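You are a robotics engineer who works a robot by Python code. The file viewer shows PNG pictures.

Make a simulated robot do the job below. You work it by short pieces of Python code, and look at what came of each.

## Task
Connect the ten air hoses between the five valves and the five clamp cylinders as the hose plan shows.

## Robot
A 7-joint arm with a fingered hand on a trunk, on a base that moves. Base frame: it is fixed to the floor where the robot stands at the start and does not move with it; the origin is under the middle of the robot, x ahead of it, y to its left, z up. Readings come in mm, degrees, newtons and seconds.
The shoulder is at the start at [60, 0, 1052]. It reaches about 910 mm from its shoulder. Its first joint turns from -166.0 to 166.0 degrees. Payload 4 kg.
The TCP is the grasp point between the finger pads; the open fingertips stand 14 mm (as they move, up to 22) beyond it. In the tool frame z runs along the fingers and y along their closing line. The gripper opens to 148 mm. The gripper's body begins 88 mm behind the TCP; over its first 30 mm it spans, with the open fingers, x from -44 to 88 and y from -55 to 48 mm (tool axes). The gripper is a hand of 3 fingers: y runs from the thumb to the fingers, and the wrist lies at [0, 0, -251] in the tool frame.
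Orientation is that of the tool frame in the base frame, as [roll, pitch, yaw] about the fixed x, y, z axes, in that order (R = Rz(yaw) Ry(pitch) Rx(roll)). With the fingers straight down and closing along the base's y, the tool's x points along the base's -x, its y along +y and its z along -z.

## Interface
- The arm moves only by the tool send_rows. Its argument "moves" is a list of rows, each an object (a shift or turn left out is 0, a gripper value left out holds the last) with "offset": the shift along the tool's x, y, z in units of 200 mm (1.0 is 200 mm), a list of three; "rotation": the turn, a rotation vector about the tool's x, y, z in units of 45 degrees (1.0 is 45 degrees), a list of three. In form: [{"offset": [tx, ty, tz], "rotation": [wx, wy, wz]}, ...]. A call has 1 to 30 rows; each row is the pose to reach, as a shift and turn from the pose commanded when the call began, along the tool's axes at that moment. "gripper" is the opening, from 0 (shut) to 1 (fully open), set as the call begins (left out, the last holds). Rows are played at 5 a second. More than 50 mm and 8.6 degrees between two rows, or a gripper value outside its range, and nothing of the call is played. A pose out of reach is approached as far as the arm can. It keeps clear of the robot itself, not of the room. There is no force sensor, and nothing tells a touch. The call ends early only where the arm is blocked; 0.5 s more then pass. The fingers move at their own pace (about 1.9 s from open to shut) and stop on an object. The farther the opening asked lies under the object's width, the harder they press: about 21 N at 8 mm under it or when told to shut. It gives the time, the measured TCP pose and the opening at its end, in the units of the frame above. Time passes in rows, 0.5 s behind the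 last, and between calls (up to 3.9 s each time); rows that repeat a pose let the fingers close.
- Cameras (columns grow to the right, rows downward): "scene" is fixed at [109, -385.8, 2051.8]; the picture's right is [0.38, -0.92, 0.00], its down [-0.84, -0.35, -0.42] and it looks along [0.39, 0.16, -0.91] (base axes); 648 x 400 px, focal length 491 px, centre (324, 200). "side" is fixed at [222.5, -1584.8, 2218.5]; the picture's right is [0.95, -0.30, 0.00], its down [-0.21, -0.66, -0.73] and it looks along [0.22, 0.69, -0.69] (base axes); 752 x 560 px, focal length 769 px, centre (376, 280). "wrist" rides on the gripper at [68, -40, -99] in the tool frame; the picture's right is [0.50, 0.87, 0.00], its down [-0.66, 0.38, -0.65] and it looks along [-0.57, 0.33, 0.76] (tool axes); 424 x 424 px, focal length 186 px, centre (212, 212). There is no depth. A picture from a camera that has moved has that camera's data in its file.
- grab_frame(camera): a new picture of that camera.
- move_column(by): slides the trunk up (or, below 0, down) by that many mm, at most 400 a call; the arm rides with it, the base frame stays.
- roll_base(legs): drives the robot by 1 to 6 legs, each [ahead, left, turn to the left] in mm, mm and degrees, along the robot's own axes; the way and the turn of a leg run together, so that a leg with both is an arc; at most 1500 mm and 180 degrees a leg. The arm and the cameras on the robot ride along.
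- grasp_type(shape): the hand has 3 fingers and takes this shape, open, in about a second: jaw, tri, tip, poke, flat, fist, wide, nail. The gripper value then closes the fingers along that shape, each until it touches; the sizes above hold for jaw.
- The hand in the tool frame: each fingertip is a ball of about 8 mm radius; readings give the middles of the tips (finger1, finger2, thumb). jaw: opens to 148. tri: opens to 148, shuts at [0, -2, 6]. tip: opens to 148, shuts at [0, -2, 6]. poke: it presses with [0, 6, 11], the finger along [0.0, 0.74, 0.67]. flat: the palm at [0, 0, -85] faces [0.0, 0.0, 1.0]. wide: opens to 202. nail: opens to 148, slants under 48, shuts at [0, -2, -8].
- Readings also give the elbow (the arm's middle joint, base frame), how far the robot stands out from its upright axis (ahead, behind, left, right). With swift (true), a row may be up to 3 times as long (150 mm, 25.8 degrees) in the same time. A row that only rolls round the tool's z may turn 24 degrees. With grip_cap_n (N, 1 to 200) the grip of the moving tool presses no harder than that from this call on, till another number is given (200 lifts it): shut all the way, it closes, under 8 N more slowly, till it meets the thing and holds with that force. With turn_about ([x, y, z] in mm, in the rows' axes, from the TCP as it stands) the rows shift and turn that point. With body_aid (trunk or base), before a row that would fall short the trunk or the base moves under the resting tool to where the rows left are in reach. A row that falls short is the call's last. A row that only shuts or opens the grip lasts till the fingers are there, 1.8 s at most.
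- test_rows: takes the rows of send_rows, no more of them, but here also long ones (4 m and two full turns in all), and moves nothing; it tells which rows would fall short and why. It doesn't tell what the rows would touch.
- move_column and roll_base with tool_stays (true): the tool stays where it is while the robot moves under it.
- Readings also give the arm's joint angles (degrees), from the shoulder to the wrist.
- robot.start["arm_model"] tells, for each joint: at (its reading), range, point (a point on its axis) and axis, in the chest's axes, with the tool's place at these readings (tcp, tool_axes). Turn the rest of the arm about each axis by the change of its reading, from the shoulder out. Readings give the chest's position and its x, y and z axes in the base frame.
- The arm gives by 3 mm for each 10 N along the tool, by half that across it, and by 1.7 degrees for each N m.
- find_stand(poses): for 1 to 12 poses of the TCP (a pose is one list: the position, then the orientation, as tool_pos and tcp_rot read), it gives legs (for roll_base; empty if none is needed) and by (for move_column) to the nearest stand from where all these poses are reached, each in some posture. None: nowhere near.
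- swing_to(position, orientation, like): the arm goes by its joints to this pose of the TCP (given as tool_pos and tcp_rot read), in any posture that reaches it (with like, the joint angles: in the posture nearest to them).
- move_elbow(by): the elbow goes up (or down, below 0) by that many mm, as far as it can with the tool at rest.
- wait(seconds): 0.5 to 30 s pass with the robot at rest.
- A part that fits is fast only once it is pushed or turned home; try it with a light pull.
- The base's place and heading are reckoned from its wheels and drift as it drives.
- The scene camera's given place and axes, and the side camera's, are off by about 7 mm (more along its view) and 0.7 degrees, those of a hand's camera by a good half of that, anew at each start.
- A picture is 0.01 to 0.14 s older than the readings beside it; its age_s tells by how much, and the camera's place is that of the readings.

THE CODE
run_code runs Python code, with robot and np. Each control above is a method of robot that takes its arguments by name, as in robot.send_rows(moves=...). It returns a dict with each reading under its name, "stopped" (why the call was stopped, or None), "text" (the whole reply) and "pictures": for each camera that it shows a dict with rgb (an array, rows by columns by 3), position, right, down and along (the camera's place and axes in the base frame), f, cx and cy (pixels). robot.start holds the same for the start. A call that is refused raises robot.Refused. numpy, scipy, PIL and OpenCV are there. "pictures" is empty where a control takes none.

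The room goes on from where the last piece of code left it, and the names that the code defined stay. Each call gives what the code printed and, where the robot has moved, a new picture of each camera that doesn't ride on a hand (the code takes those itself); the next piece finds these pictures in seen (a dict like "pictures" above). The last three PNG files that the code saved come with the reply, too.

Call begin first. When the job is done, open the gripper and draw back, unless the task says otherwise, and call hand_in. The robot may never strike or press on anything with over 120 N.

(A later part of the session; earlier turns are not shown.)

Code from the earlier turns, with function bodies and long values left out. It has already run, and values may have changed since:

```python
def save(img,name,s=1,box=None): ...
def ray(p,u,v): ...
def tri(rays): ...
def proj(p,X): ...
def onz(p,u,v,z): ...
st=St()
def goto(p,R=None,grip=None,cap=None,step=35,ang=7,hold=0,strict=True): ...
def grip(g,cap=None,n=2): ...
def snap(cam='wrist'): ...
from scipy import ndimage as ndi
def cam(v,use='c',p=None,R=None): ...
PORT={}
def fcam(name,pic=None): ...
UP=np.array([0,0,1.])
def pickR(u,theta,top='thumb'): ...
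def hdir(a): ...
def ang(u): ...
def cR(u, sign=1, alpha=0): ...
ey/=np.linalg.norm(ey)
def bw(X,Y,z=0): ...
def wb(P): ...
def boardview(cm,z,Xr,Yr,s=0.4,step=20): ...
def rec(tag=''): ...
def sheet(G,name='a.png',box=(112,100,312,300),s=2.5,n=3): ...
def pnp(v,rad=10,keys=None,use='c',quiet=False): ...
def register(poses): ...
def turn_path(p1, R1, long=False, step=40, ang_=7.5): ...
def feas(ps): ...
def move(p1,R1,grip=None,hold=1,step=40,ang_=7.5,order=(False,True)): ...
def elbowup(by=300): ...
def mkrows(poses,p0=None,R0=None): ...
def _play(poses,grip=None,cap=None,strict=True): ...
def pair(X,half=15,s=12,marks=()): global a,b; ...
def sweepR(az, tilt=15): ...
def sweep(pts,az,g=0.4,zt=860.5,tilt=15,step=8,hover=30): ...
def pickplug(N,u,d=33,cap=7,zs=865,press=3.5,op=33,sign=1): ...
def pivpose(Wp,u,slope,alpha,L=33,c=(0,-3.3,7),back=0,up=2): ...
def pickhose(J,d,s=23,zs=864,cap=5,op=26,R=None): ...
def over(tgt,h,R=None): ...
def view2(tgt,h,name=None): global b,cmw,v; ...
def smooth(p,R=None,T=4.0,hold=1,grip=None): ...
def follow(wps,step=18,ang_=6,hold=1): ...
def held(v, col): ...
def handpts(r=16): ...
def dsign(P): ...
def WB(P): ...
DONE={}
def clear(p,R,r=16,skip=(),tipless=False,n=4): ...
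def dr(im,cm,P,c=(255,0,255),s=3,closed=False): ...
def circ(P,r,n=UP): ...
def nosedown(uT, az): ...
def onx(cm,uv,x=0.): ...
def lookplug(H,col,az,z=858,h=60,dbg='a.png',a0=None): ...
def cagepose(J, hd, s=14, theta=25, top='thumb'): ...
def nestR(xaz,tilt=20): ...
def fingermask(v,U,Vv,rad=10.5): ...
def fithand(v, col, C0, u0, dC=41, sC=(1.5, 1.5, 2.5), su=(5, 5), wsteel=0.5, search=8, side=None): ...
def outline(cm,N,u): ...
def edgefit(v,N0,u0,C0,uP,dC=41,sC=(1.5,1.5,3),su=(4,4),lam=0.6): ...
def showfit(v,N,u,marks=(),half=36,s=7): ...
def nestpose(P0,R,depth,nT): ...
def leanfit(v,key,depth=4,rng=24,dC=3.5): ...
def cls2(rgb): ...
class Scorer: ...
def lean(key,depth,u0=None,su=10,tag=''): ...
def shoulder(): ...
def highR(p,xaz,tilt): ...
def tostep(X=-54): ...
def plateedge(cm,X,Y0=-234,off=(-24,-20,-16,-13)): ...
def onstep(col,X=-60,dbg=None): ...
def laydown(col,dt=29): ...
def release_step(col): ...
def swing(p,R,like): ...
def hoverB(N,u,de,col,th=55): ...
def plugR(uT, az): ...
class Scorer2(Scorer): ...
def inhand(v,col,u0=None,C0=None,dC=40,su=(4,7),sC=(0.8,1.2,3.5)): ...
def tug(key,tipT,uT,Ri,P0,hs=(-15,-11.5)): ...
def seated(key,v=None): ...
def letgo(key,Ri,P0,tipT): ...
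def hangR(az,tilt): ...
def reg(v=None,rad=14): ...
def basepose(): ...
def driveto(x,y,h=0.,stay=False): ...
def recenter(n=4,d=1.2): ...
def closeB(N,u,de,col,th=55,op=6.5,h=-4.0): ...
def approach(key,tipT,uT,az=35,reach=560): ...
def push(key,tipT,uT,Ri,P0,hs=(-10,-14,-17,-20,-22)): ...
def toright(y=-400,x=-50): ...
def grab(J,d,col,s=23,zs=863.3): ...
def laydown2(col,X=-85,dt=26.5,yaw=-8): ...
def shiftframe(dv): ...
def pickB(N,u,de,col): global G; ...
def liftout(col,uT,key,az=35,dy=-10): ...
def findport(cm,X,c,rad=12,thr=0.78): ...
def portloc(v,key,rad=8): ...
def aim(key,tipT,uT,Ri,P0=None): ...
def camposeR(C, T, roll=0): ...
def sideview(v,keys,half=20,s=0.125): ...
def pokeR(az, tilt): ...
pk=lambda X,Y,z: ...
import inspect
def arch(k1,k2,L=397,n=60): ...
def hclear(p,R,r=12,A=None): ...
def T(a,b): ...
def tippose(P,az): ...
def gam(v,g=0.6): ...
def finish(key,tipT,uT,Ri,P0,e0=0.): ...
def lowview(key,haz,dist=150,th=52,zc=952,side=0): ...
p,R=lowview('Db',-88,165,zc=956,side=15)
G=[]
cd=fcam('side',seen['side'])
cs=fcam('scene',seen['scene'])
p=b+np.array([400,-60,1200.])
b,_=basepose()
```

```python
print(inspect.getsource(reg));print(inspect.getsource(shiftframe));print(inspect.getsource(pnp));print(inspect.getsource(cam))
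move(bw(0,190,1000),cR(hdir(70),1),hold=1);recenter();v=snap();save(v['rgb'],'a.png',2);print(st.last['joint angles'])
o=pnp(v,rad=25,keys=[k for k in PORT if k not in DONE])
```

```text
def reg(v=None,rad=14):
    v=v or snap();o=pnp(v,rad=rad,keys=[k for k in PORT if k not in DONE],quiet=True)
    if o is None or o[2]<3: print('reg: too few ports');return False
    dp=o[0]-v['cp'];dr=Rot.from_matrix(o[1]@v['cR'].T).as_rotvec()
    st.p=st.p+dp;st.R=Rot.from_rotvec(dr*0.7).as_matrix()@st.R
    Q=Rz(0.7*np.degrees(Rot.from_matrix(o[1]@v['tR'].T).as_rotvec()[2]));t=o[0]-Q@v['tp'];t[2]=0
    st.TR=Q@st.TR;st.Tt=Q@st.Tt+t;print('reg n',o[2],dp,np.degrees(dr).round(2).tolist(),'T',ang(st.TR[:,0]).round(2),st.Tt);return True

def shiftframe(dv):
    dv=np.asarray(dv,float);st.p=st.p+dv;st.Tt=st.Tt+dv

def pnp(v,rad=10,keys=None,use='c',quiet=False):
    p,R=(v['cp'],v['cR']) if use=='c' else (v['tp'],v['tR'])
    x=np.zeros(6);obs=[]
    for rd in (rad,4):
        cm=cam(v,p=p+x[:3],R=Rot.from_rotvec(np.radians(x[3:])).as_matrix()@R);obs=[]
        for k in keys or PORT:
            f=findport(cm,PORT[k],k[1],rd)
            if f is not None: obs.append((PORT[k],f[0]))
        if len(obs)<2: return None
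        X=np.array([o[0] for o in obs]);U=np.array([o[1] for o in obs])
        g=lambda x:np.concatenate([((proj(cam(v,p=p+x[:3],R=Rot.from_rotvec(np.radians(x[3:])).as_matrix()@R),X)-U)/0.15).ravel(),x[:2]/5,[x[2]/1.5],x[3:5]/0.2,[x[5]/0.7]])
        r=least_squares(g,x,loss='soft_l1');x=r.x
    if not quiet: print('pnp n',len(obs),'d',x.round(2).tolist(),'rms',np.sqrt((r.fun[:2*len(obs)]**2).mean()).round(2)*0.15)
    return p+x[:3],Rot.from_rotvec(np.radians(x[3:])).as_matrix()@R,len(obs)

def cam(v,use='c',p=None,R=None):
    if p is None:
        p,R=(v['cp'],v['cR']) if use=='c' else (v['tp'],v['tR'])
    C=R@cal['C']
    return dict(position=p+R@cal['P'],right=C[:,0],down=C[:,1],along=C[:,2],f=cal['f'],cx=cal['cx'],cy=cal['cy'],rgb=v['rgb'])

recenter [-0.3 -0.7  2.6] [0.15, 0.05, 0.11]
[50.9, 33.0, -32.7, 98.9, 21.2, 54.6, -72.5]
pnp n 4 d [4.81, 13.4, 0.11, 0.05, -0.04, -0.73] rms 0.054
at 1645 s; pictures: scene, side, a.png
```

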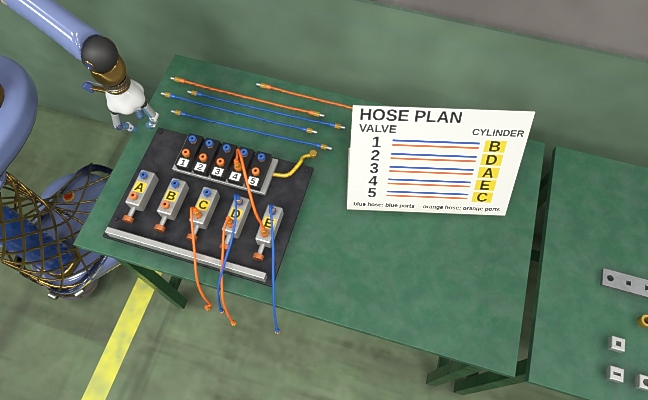

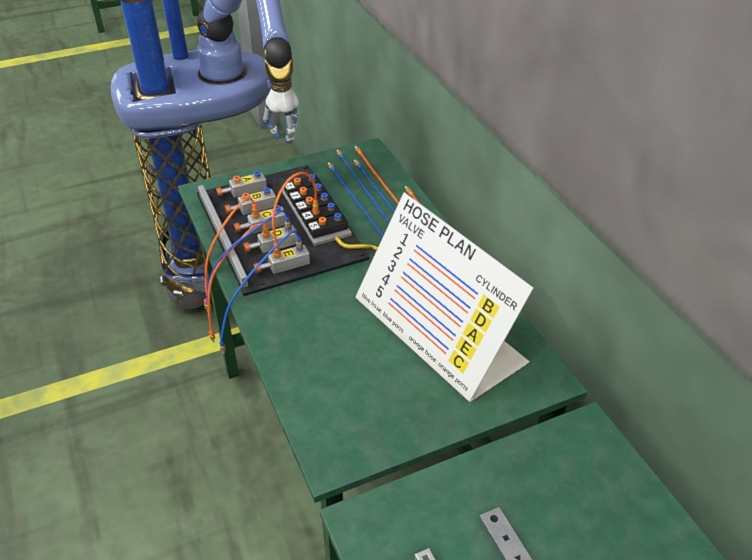

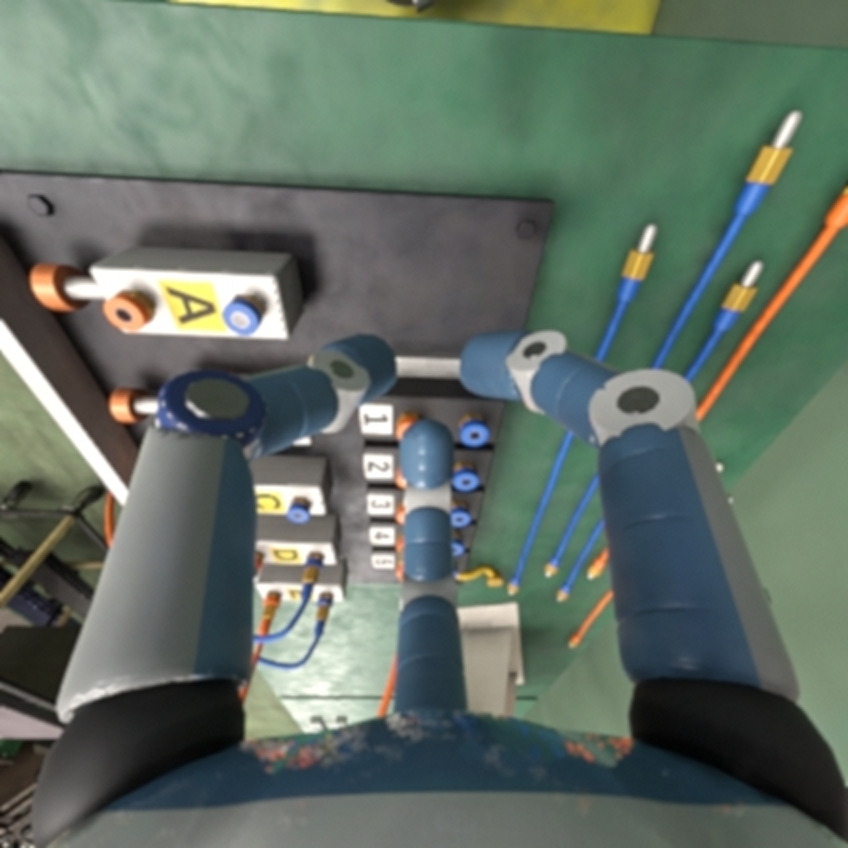

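```python
reg(v,rad=25)
G=[];N,u,J,d,v=lookplug(bw(145,203,858),'b',75);print(wb(N),wb(J))
t=pickhose(J,d,s=23,zs=863.5);goto(st.p+UP*10,st.R,step=4,hold=1);rec('up');print(held(G[-1],'b'))
save(G[-1]['rgb'],'b.png',2)
```

```text
reg n 4 [ 4.8 13.4  0.1] [0.05, -0.04, -0.73] T -0.71 [-5.4 13.8  0. ]
N [684.7 364.9 858. ] u 98.8 cost 173 hose 99.3 0.88
[141.8 227.  858. ] [143.5 180.5 858. ]
down gap 26.5 tips [[17.7, 11.5, 6.0], [-17.8, 10.7, 5.8], [0.6, -21.5, 5.7]] e [-0.3 -1.4  1.2] tipz [858.6 858.9 859. ]
shut gap 0.0 tips [[11.5, 7.7, 7.1], [-8.8, 5.7, 8.2], [0.3, -10.2, 7.9]] e [0.1 0.3 4.5] tipz [860.9 859.8 860.1]
up gap 0.0 tips [[10.8, 7.0, 8.1], [-8.8, 6.1, 6.9], [0.4, -9.7, 7.2]] e [-0.3  0.3  1.5] tipz [866.9 868.1 867.8]
0.9882920980453491
at 1653 s; pictures: scene, side, a.png, b.png
```

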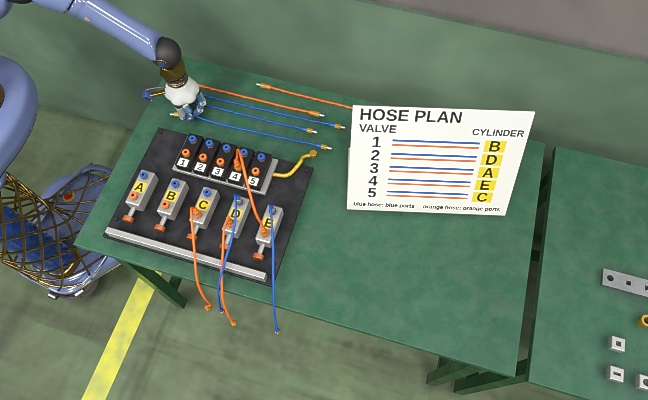

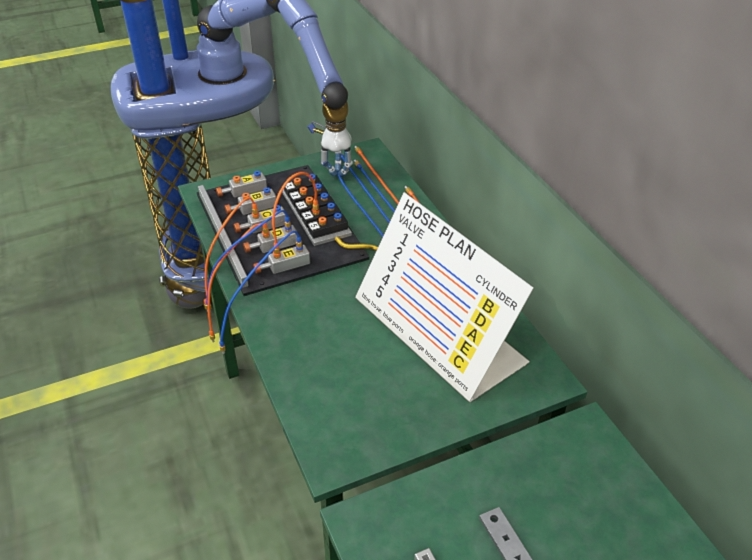

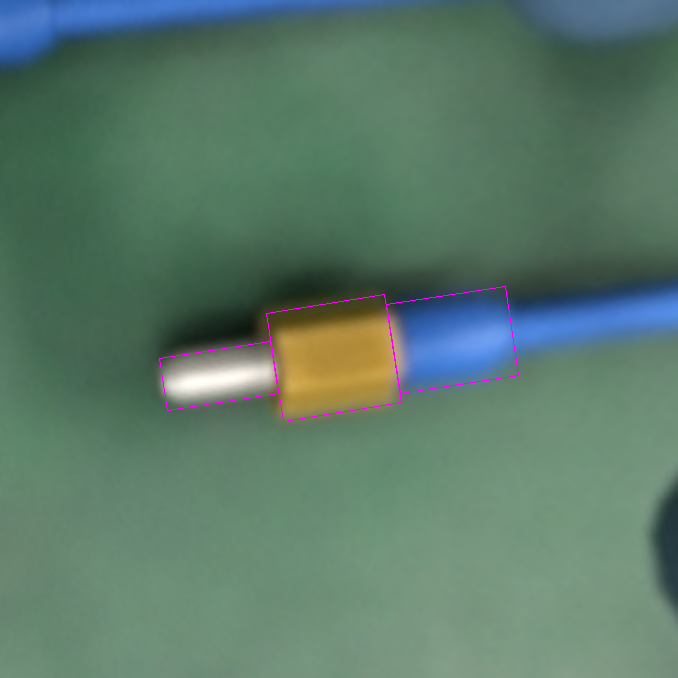

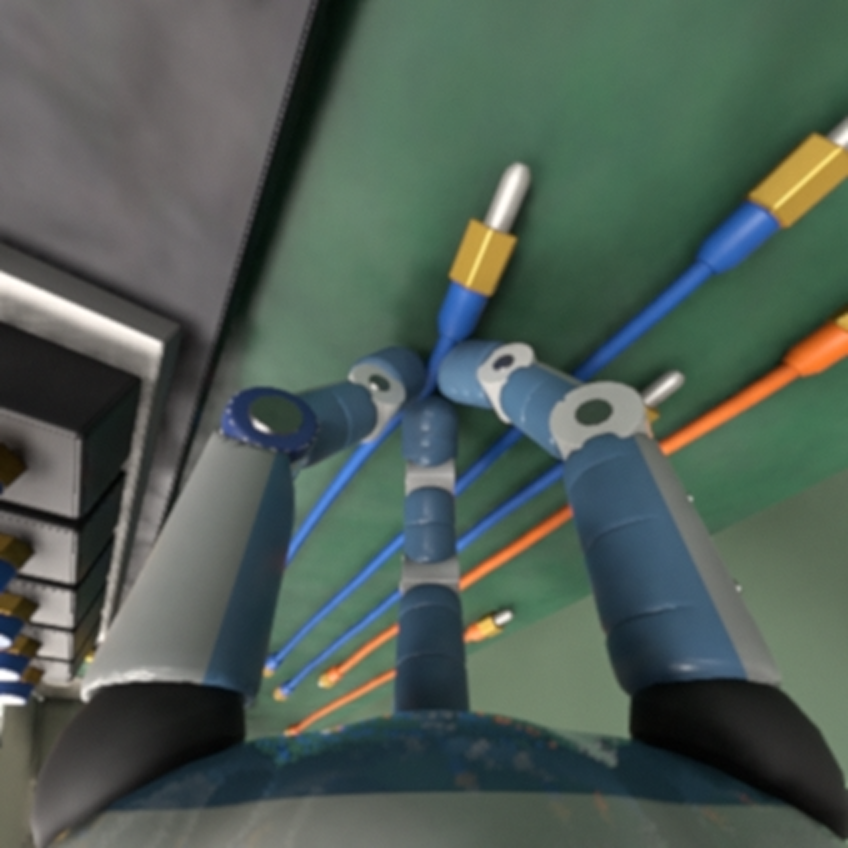

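```python
R=st.R.copy();X0,Y0,z0=wb(st.p);R2=cR(ey,1)
follow([(bw(135,315,z0-2),R2)],step=12,hold=1);goto(bw(135,315,862),R2,step=3,hold=1);rec('out')
grip(0.2,n=5);goto(st.p+UP*35,R2,step=8,hold=3);rec('rel')
sheet(G[-2:],box=(0,0,424,424),s=1.6,n=2)
cd=snap('side');save(cd['rgb'],'b.png',5,box=(260,90,420,230))
```

```text
out gap 0.0 tips [[10.8, 7.0, 8.1], [-8.8, 6.1, 6.9], [-0.1, -9.1, 6.7]] e [ 0.8 -1.7  4.8] tipz [858.6 860.  860.1]
rel gap 29.1 tips [[19.9, 11.3, 6.0], [-20.1, 11.3, 5.8], [-0.4, -23.0, 6.4]] e [ 2.2  0.2 -0.8] tipz [890.2 890.5 889.8]
at 1661 s; pictures: scene, side, a.png, b.png
```

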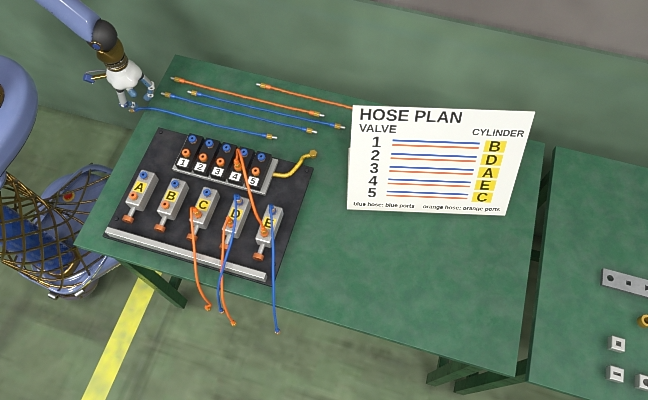

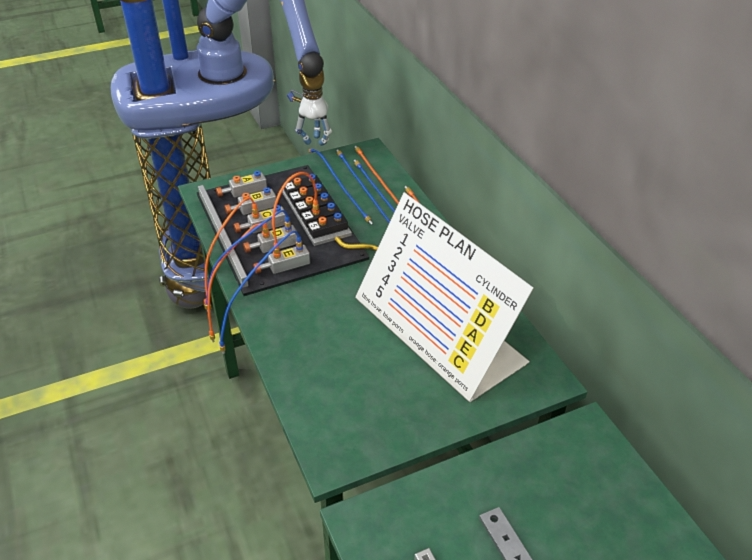

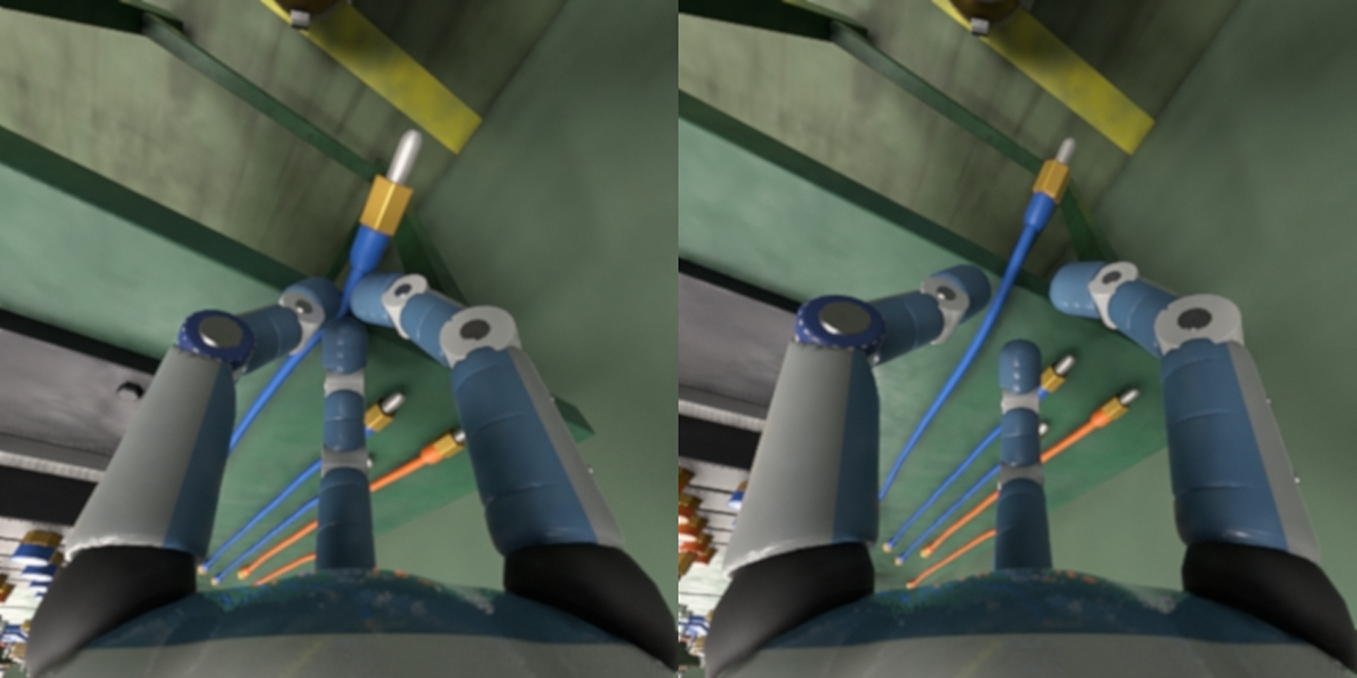

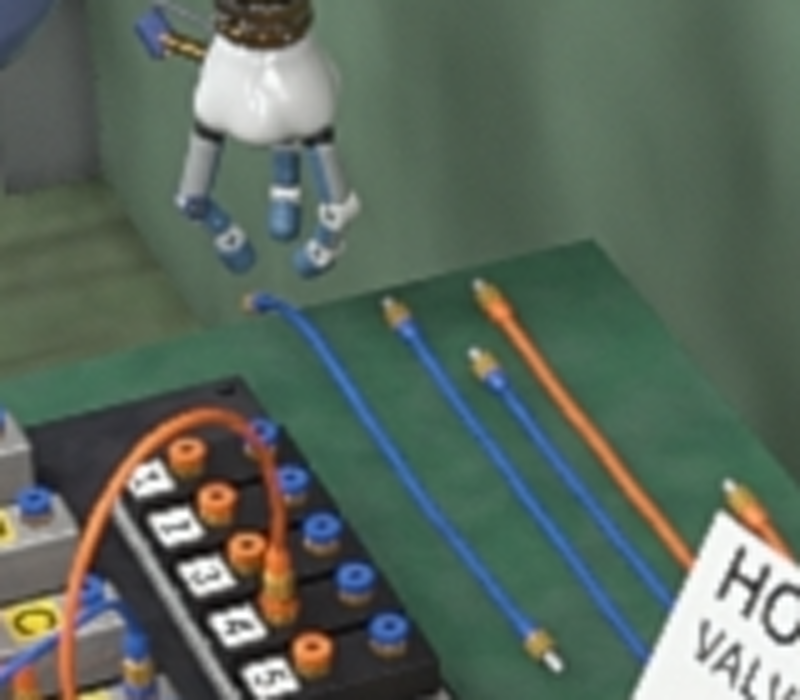

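```python
class Multi(Scorer):
    def __init__(s,vs,col): s.S=[Scorer2(v,col,cm=cam(v)) for v in vs]
    def __call__(s,N,u,sg=1.2,tip=True): return sum(q(N,u,sg,tip) for q in s.S)
    def show(s,N,u,half=40,k=5): return np.hstack([q.show(N,u,half,k) for q in s.S])
def hexpix(v,col,P,rad=45):
    K=cls2(v['rgb']);cm=cam(v);uv=proj(cm,P);m=ndi.binary_opening(K['g']>0.5,iterations=2);lab,n=ndi.label(m);best=None
    near=ndi.binary_dilation(K[col]>0.5,iterations=5)
    for i in range(1,n+1):
        mm=lab==i;a=mm.sum()
        if a<40 or a>2500 or (mm&near).sum()<3: continue
        yy,xx=np.nonzero(mm);q=np.array([xx.mean(),yy.mean()]);d=np.linalg.norm(q-uv)
        if d<rad and(best is None or d<best[0]): best=(d,q,a)
    return best
def freefit(vs,col,H0,u0,su=18,tri_=True,sC=2.5):
    H=np.asarray(H0,float)
    if tri_:
        o=[hexpix(v,col,H0) for v in vs];print('hex px',[None if q is None else (q[1].round(0).tolist(),int(q[2])) for q in o])
        rs=[ray(cam(v),*q[1]) for v,q in zip(vs,o) if q is not None]
        if len(rs)>=2: H,r_=tri(rs);print('tri',wb(H),r_)
    M=Multi(vs,col);N,u,x,s_=M.fit(H,u0,23,(sC,)*3,(su,su),n=5000)
    print('free tip',wb(N),'az %.1f dip %.1f'%(ang(u),np.degrees(np.arcsin(-u[2]))),'x',x,'score %.0f'%s_);return N,u,M.show(N,u)
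v1=G[-1]
H0=bw(133,355,835);dip=np.radians(30);u0=ey*np.cos(dip)-UP*np.sin(dip)
Rg=pickR(ey,30);p=H0+UP*55-ey*15
move(p,Rg,grip=0.2,hold=2,order=(False,));rec('v2');v2=G[-1];print(st.last['joint angles'])
N,u,im=freefit([v1,v2],'b',H0,u0);save(im,'a.png',1.5);save(v2['rgb'],'b.png',2)
```

```text
v2 gap 29.1 tips [[19.9, 11.3, 6.0], [-20.1, 11.3, 5.8], [-0.4, -23.0, 6.4]] e [ 1.8 -0.6 -0.5] tipz [878.6 878.8 895.5]
[33.5, 56.0, -37.3, 96.5, 40.5, 73.8, -7.9]
hex px [([233.0, 111.0], 435), ([226.0, 169.0], 159)]
tri [130.5 357.4 826.2] [0.9, 0.9]
free tip [130.3 374.2 815.4] az 98.0 dip 30.5 x [ 0.6 -2.9  0.9  1.1 -0.8] score 122
at 1665 s; pictures: scene, side, a.png, b.png
```

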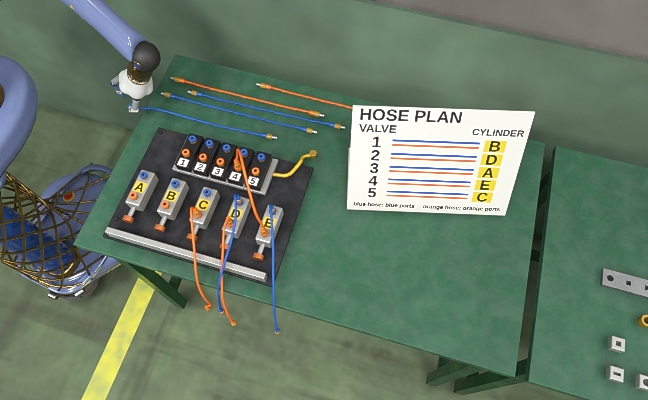

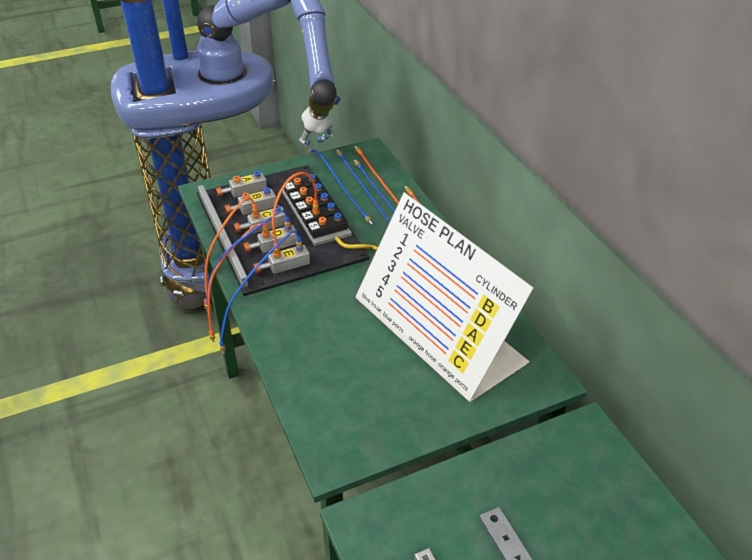

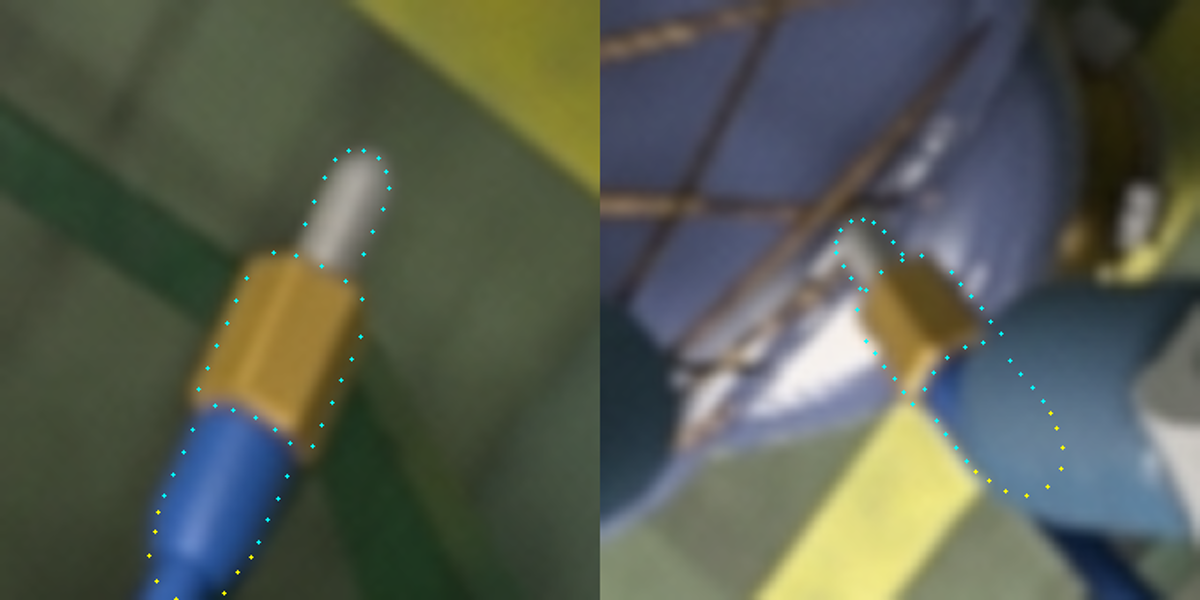

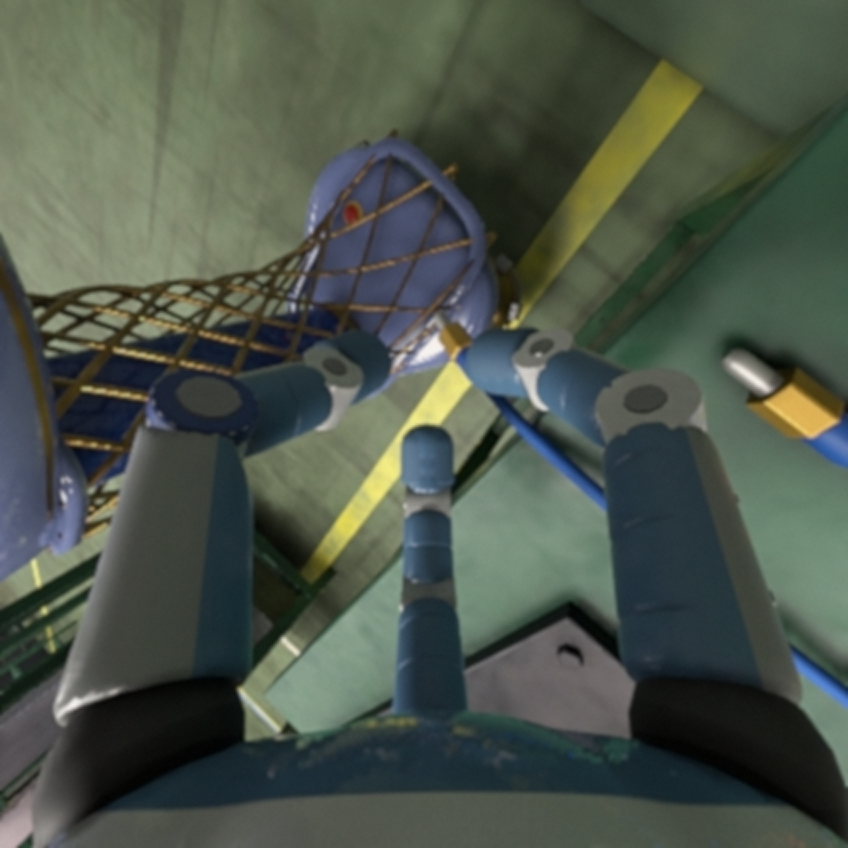

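```python
TIP0=np.array([0,-14.5,35.8]);TH0=29.
def gpose(N,u,w,th=TH0,tip=TIP0):
    t=np.radians(th);a=np.array([0,-np.sin(t),np.cos(t)]);wT=np.array([0,-np.cos(t),-np.sin(t)])
    w=w-u*(w@u);w/=np.linalg.norm(w);R=np.array([u,w,np.cross(u,w)]).T@np.array([a,wT,np.cross(a,wT)])
    return N-R@tip,R,w
pg,Rg,w=gpose(N,u,UP);print(wb(pg),clear(pg,Rg,22,n=2))
goto(pg+w*22,Rg,step=8,hold=2);rec('near');v3=G[-1]
N,u,im=freefit([v1,v2,v3],'b',N-u*23,u,su=4,tri_=False,sC=1.5)
pg,Rg,w=gpose(N,u,UP)
goto(pg,Rg,step=4,hold=2);rec('at');v4=G[-1]
S_=Scorer2(v4,'b');u0=Rg.T@u;Nt,ut,x,s_=S_.fit(TIP0-u0*23,u0,23,(1.5,1.5,1.0),(3,3));print(Nt,ut,x,s_)
save(np.hstack([im[:,-400:],S_.show(TIP0,u0,40,5),S_.show(Nt,ut,40,5)]),'a.png',1.1)
```

```text
[131.1 343.6 838.9] [('bench', -4.3), ('plate', 49.7)]
near gap 29.1 tips [[19.9, 11.3, 6.0], [-20.1, 11.3, 5.8], [-0.4, -23.0, 6.4]] e [ 1.1 -0.5 -0.5] tipz [846.4 846.6 863.3]
free tip [130.6 373.9 815.3] az 96.5 dip 33.1 x [-0.2  0.1  0.8 -2.  -2.1] score 176
at gap 28.7 tips [[20.3, 9.0, 7.1], [-20.2, 8.6, 5.9], [-0.4, -23.0, 6.4]] e [1.  1.3 1. ] tipz [830.8 831.9 846.2]
[  0.2 -12.8  36.7] [ 0.  -0.5  0.9] [-0.1  2.   1.1  0.9 -0.9] 71.06634605529908
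at 1668 s; pictures: scene, side, a.png
```

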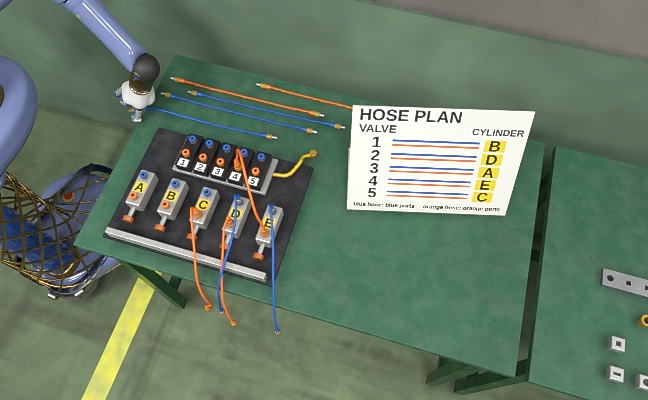

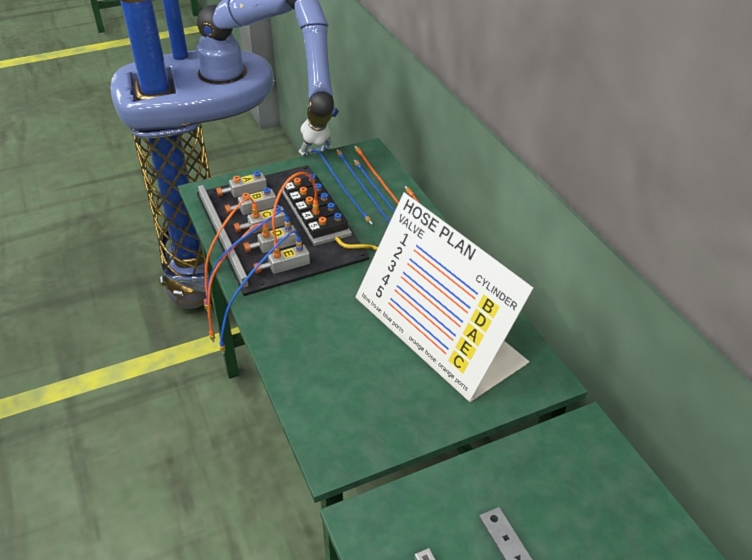

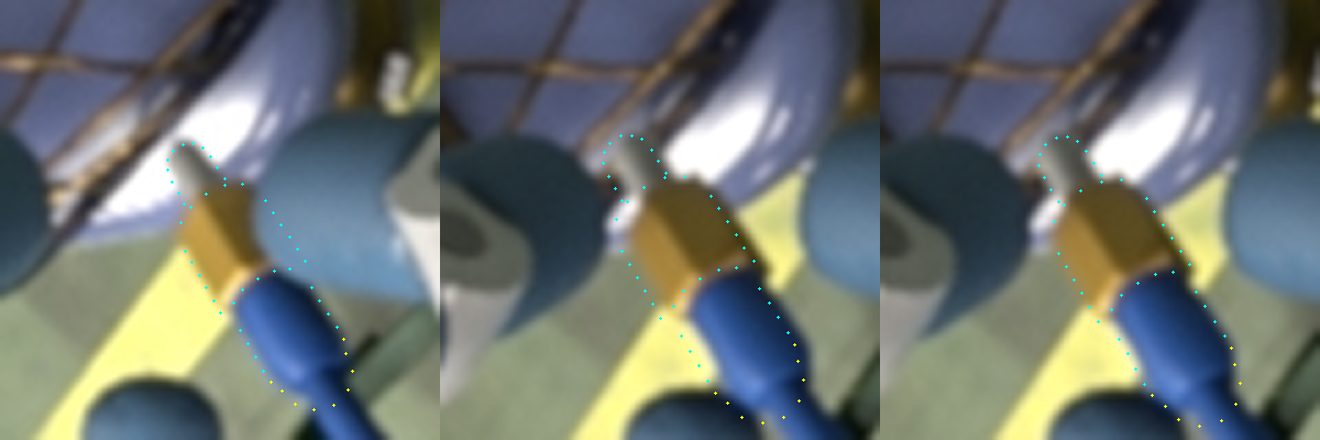

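```python
grip(6.5/148,cap=21,n=6);rec('shut')
goto(st.p+UP*40+ey*10,Rg,step=5,hold=2);rec('up')
tipT,uT,im=inhand(G[-1],'b');sheet(G[-2:],box=(132,110,292,270),s=3,n=2);save(im,'b.png')
```

```text
shut gap 12.7 tips [[11.9, 4.9, 3.6], [-10.7, 5.3, 5.0], [0.2, -8.3, 2.4]] e [ 1.1 -1.2 -0.6] tipz [834.2 832.7 841.3]
up gap 12.1 tips [[11.2, 5.5, 3.5], [-10.1, 6.4, 4.6], [0.2, -8.3, 2.4]] e [ 1.7 -0.  -0.1] tipz [874.5 873.  881.8]
inhand tip [-0.1 -8.6 39.5] u [-0.0, -0.32, 0.95] x [-0.6 -0.2 -3.8 -0.2  9.5] score 31
at 1672 s; pictures: scene, side, a.png, b.png
```

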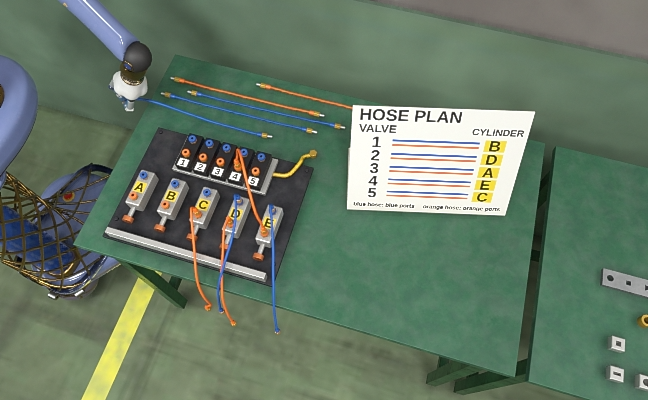

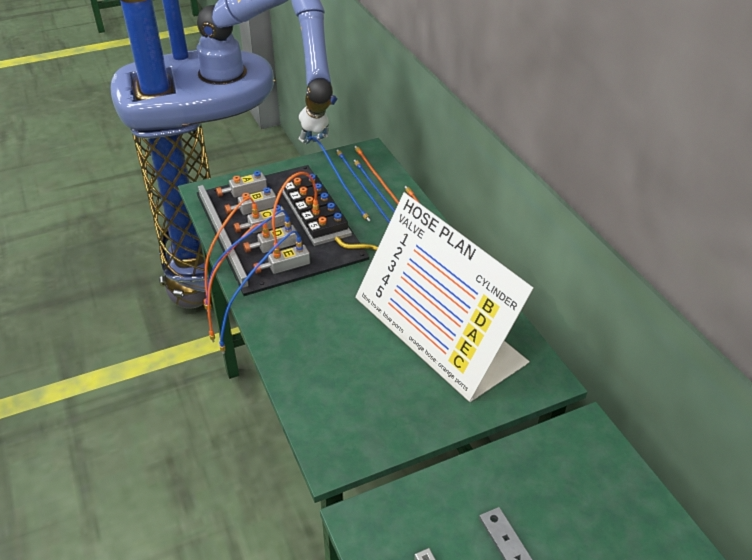

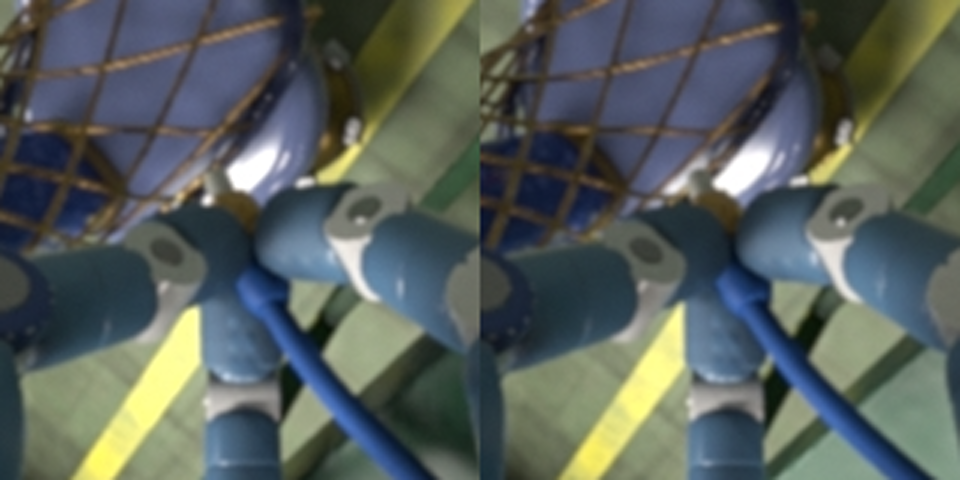

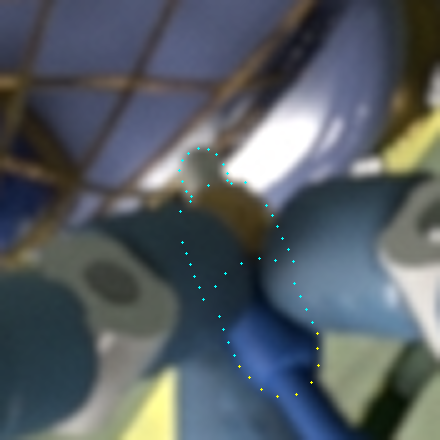

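```python
TIP0=np.array([0,-16.3,33.0]);TH0=33.
def freegrasp(vs,col,N,u,w0,refit=True,op=0.2,back=22):
    pg,Rg,w=gpose(N,u,w0,TH0,TIP0);print(wb(pg),clear(pg,Rg,22,n=2))
    goto(pg+w*back,Rg,grip=op,step=8,hold=2);rec('near');vs=vs+[G[-1]]
    N,u,im=freefit(vs,col,N-u*23,u,su=4,tri_=False,sC=1.5)
    pg,Rg,w=gpose(N,u,w0,TH0,TIP0)
    goto(pg,Rg,step=4,hold=2);rec('at');u0=Rg.T@u
    S_=Scorer2(G[-1],col);Nt,ut,x,s_=S_.fit(TIP0-u0*23,u0,23,(1.5,1.5,1.0),(3,3));print('at',Nt,ut.round(2).tolist(),x,round(s_))
    if 0.9<np.linalg.norm(x[:3])<6:
        goto(pg+Rg@x[:3],Rg,step=2,hold=2);rec('at2');S_=Scorer2(G[-1],col)
    save(np.hstack([im[:,-400:],S_.show(TIP0,u0,40,5)]),'c.png',1.1);return u0
goto(pg+ey*10-UP*6,Rg,step=5,hold=1);grip(0.2,n=5);goto(st.p+w*45,Rg,step=8,hold=2);rec('v');v1=G[-1]
H0=N-u*23+ey*10-UP*8
move(H0+UP*75-ey*25,cR(ey,1),hold=2,order=(False,));rec('v');v2=G[-1]
N,u,im=freefit([v1,v2],'b',H0,u);save(im,'a.png',1.2)
```

```text
v gap 29.6 tips [[20.1, 10.8, 5.0], [-19.3, 10.7, 4.8], [0.0, -21.3, 5.6]] e [ 1.3  0.1 -0.2] tipz [862.3 862.3 876.5]
v gap 29.6 tips [[20.1, 10.8, 5.0], [-19.3, 10.7, 4.8], [0.0, -21.3, 5.6]] e [ 0.2 -1.   1. ] tipz [890.8 891.2 890.3]
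hex px [None, ([225.0, 130.0], 327)]
free tip [129.7 379.2 803.4] az 97.4 dip 36.5 x [-0.2 -3.9 -2.8 -0.  -3.5] score 103
at 1682 s; pictures: scene, side, a.png
```

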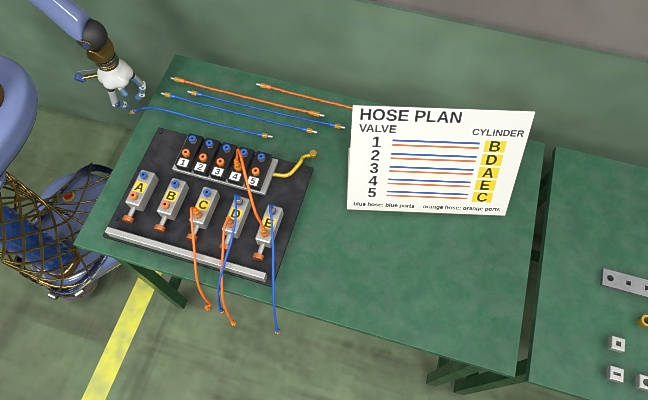

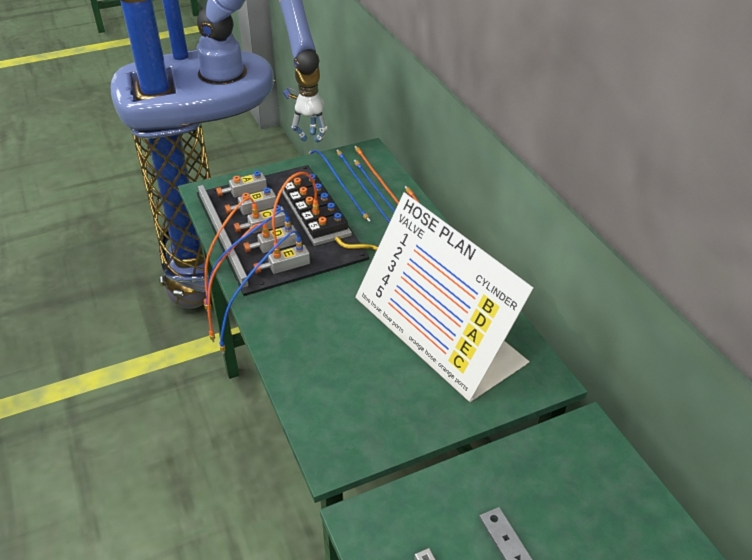

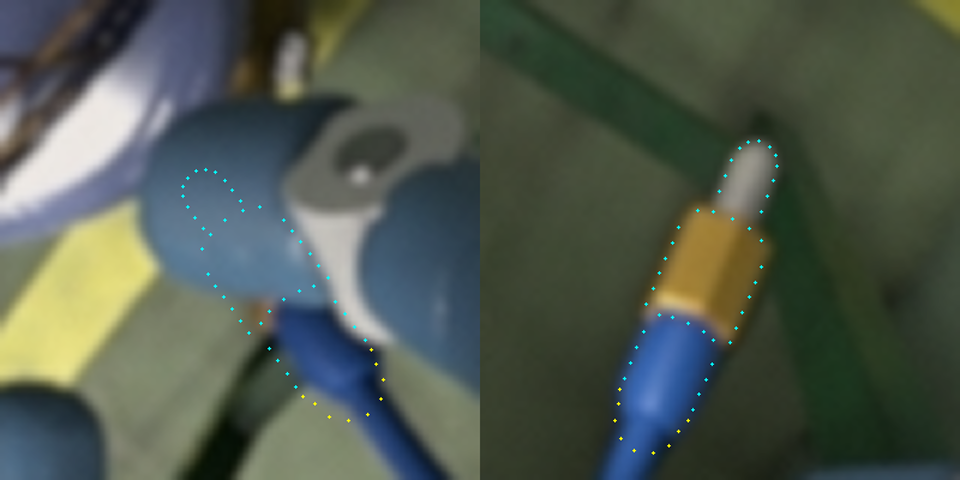

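```python
pg,Rg,w=gpose(N,u,UP,TH0,TIP0)
move(pg+w*45+UP*15,Rg,hold=0,order=(False,))
u0=freegrasp([v1,v2],'b',N,u,UP)
grip(6.5/148,cap=21,n=6);rec('shut')
goto(st.p+UP*40+ey*5,st.R,step=5,hold=2);rec('up')
tipT,uT,im=inhand(G[-1],'b');sheet(G[-3:],box=(132,110,292,270),s=2.6,n=3);save(im,'b.png')
```

```text
[130.1 352.4 828.6] [('bench', 1.7), ('plate', 64.5)]
near gap 29.6 tips [[20.1, 10.8, 5.0], [-19.3, 10.7, 4.8], [0.0, -21.3, 5.6]] e [ 2.4 -1.2 -1.1] tipz [836.7 837.  847.4]
free tip [131.1 378.1 800.3] az 94.3 dip 40.5 x [ 0.4 -0.  -1.8 -3.2 -3.4] score 146
at gap 29.6 tips [[20.1, 10.8, 5.0], [-19.3, 10.7, 4.8], [0.0, -21.3, 5.6]] e [ 0.5 -0.7  0.9] tipz [820.5 820.6 828.7]
at [  1.2 -14.5  34.4] [-0.01, -0.52, 0.86] [ 1.4  1.2  1.  -0.5  1.9] 72
at2 gap 29.6 tips [[20.1, 10.8, 5.0], [-19.3, 10.7, 4.8], [0.0, -21.3, 5.6]] e [0.3 0.1 0.4] tipz [818.7 818.8 826.9]
shut gap 10.4 tips [[10.5, 6.3, 5.2], [-11.2, 6.1, 5.6], [0.4, -9.2, 4.5]] e [0.3 0.1 0.4] tipz [819.7 819.3 824.6]
up gap 11.6 tips [[11.1, 6.9, 5.2], [-11.2, 6.1, 5.6], [-0.2, -9.7, 3.7]] e [ 0.2 -0.6 -1.1] tipz [858.  857.8 864. ]
inhand tip [-0.5 -9.5 35.1] u [0.0, -0.41, 0.91] x [-0.5  0.4 -7.4  0.1  4. ] score 36
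at 1695 s; pictures: scene, side, c.png, a.png, b.png
```

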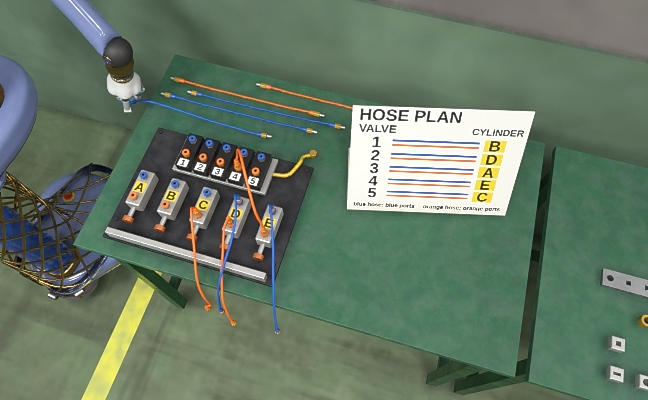

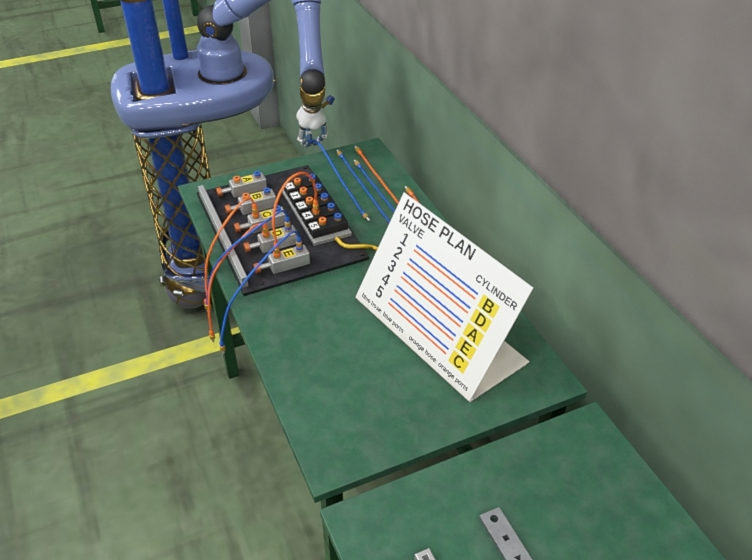

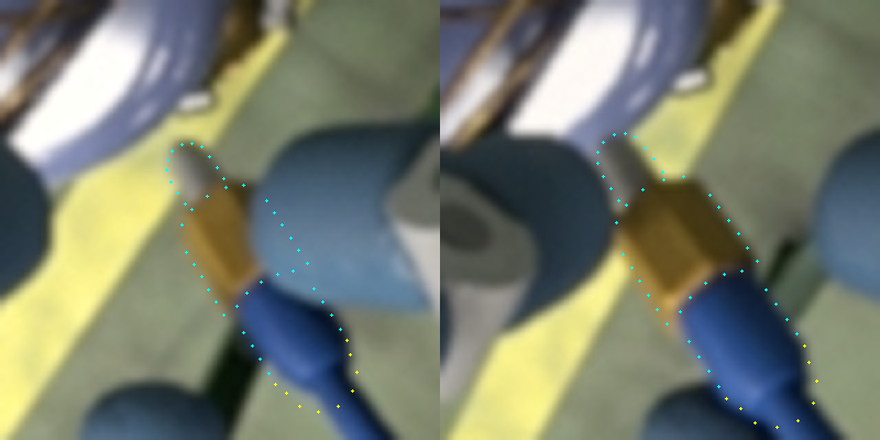

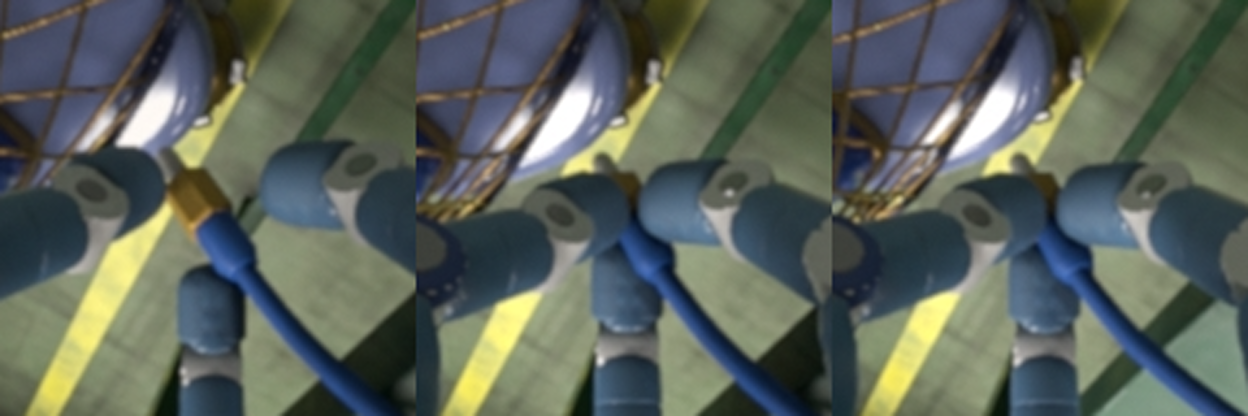

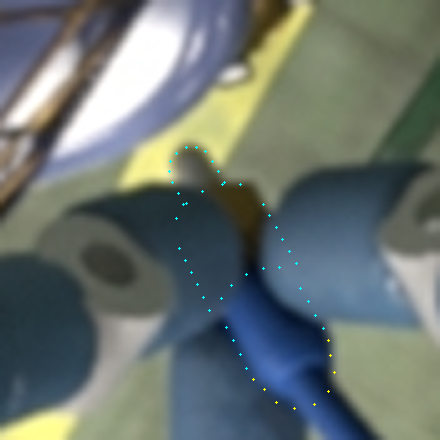

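```python
R1=pickR(ey,35);R2=pickR(ey,25)
wp=[(bw(130,335,980),R1),(bw(125,300,1150),R1),(bw(115,310,1310),R2)]
follow(wp,step=16,hold=2);rec('high');print(st.last['joint angles'])
save(G[-1]['rgb'],'a.png',2)
```

```text
NOT MOVED: would fall short: row 14, 15, 16, 17 (row 14: joint 6 at its end (1 is at the shoulder); short by 16.0 mm and 1.0 degrees; no clear posture reaches the last pose from here; it does with the base 0.0 mm ahead and -100.0 to the left; it does with the tool turned by [2.0, -14.0, -6.0] degrees about the base axes; with body_aid the robot looks for a place from which the rows are in reach)
Traceback (most recent call last):
  File "code216", line 3, in <module>
    follow(wp,step=16,hold=2);rec('high');print(st.last['joint angles'])
    ~~~~~~^^^^^^^^^^^^^^^^^^^
  File "code71", line 5, in follow
    return play(ps+ps[-1:]*hold)
  File "code34", line 8, in play
    print('NOT MOVED:',t.split('\n')[0]);raise Short()
                                         ^^^^^^^^^^^^^
Short
at 1695 s; pictures: scene, side
```

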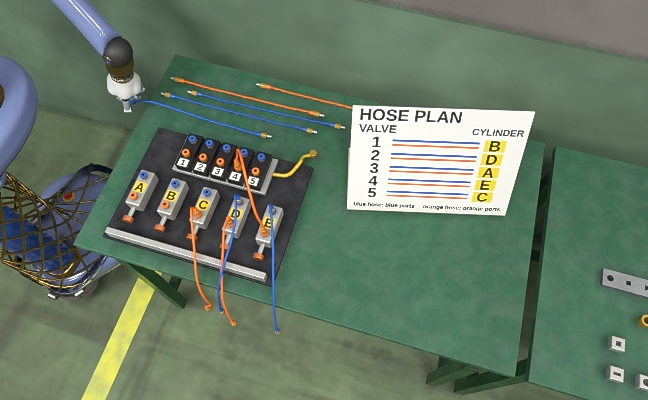

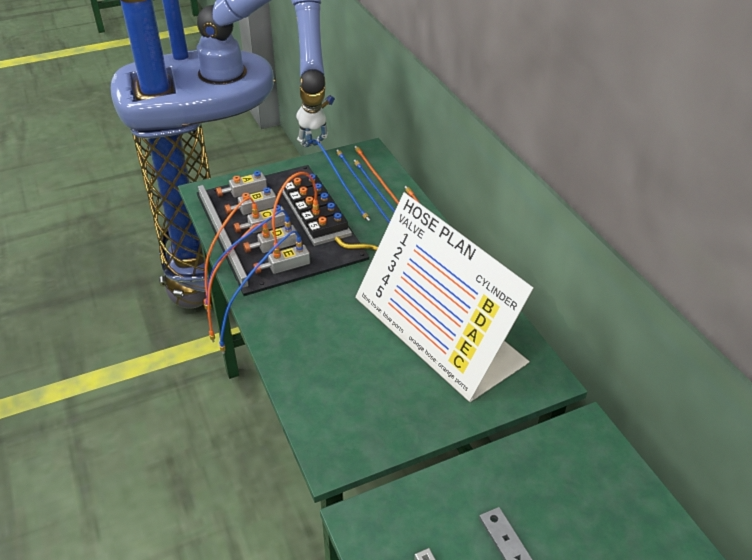

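```python
wp=[(bw(130,330,960),pickR(ey,15)),(bw(128,270,1120),hangR(97,5)),(bw(120,220,1290),hangR(97,24))]
follow(wp,step=16,ang_=4,hold=2);rec('high');print(st.last['joint angles'])
t2,u2,im=inhand(G[-1],'b',u0=uT,su=(5,6));save(im,'b.png')
save(G[-1]['rgb'],'a.png',2)
```

```text
high gap 10.4 tips [[11.1, 6.9, 5.2], [-11.1, 7.0, 5.3], [-0.3, -9.0, 4.6]] e [0.5 2.7 0.5] tipz [1288.6 1288.5 1282.6]
[-9.0, 12.6, -77.0, 87.2, 6.0, 66.7, 15.6]
inhand tip [ 2.4 -4.  38.8] u [0.07, -0.26, 0.96] x [-0.3  0.7 -5.5  3.7  9.1] score 36
at 1703 s; pictures: scene, side, b.png, a.png
```

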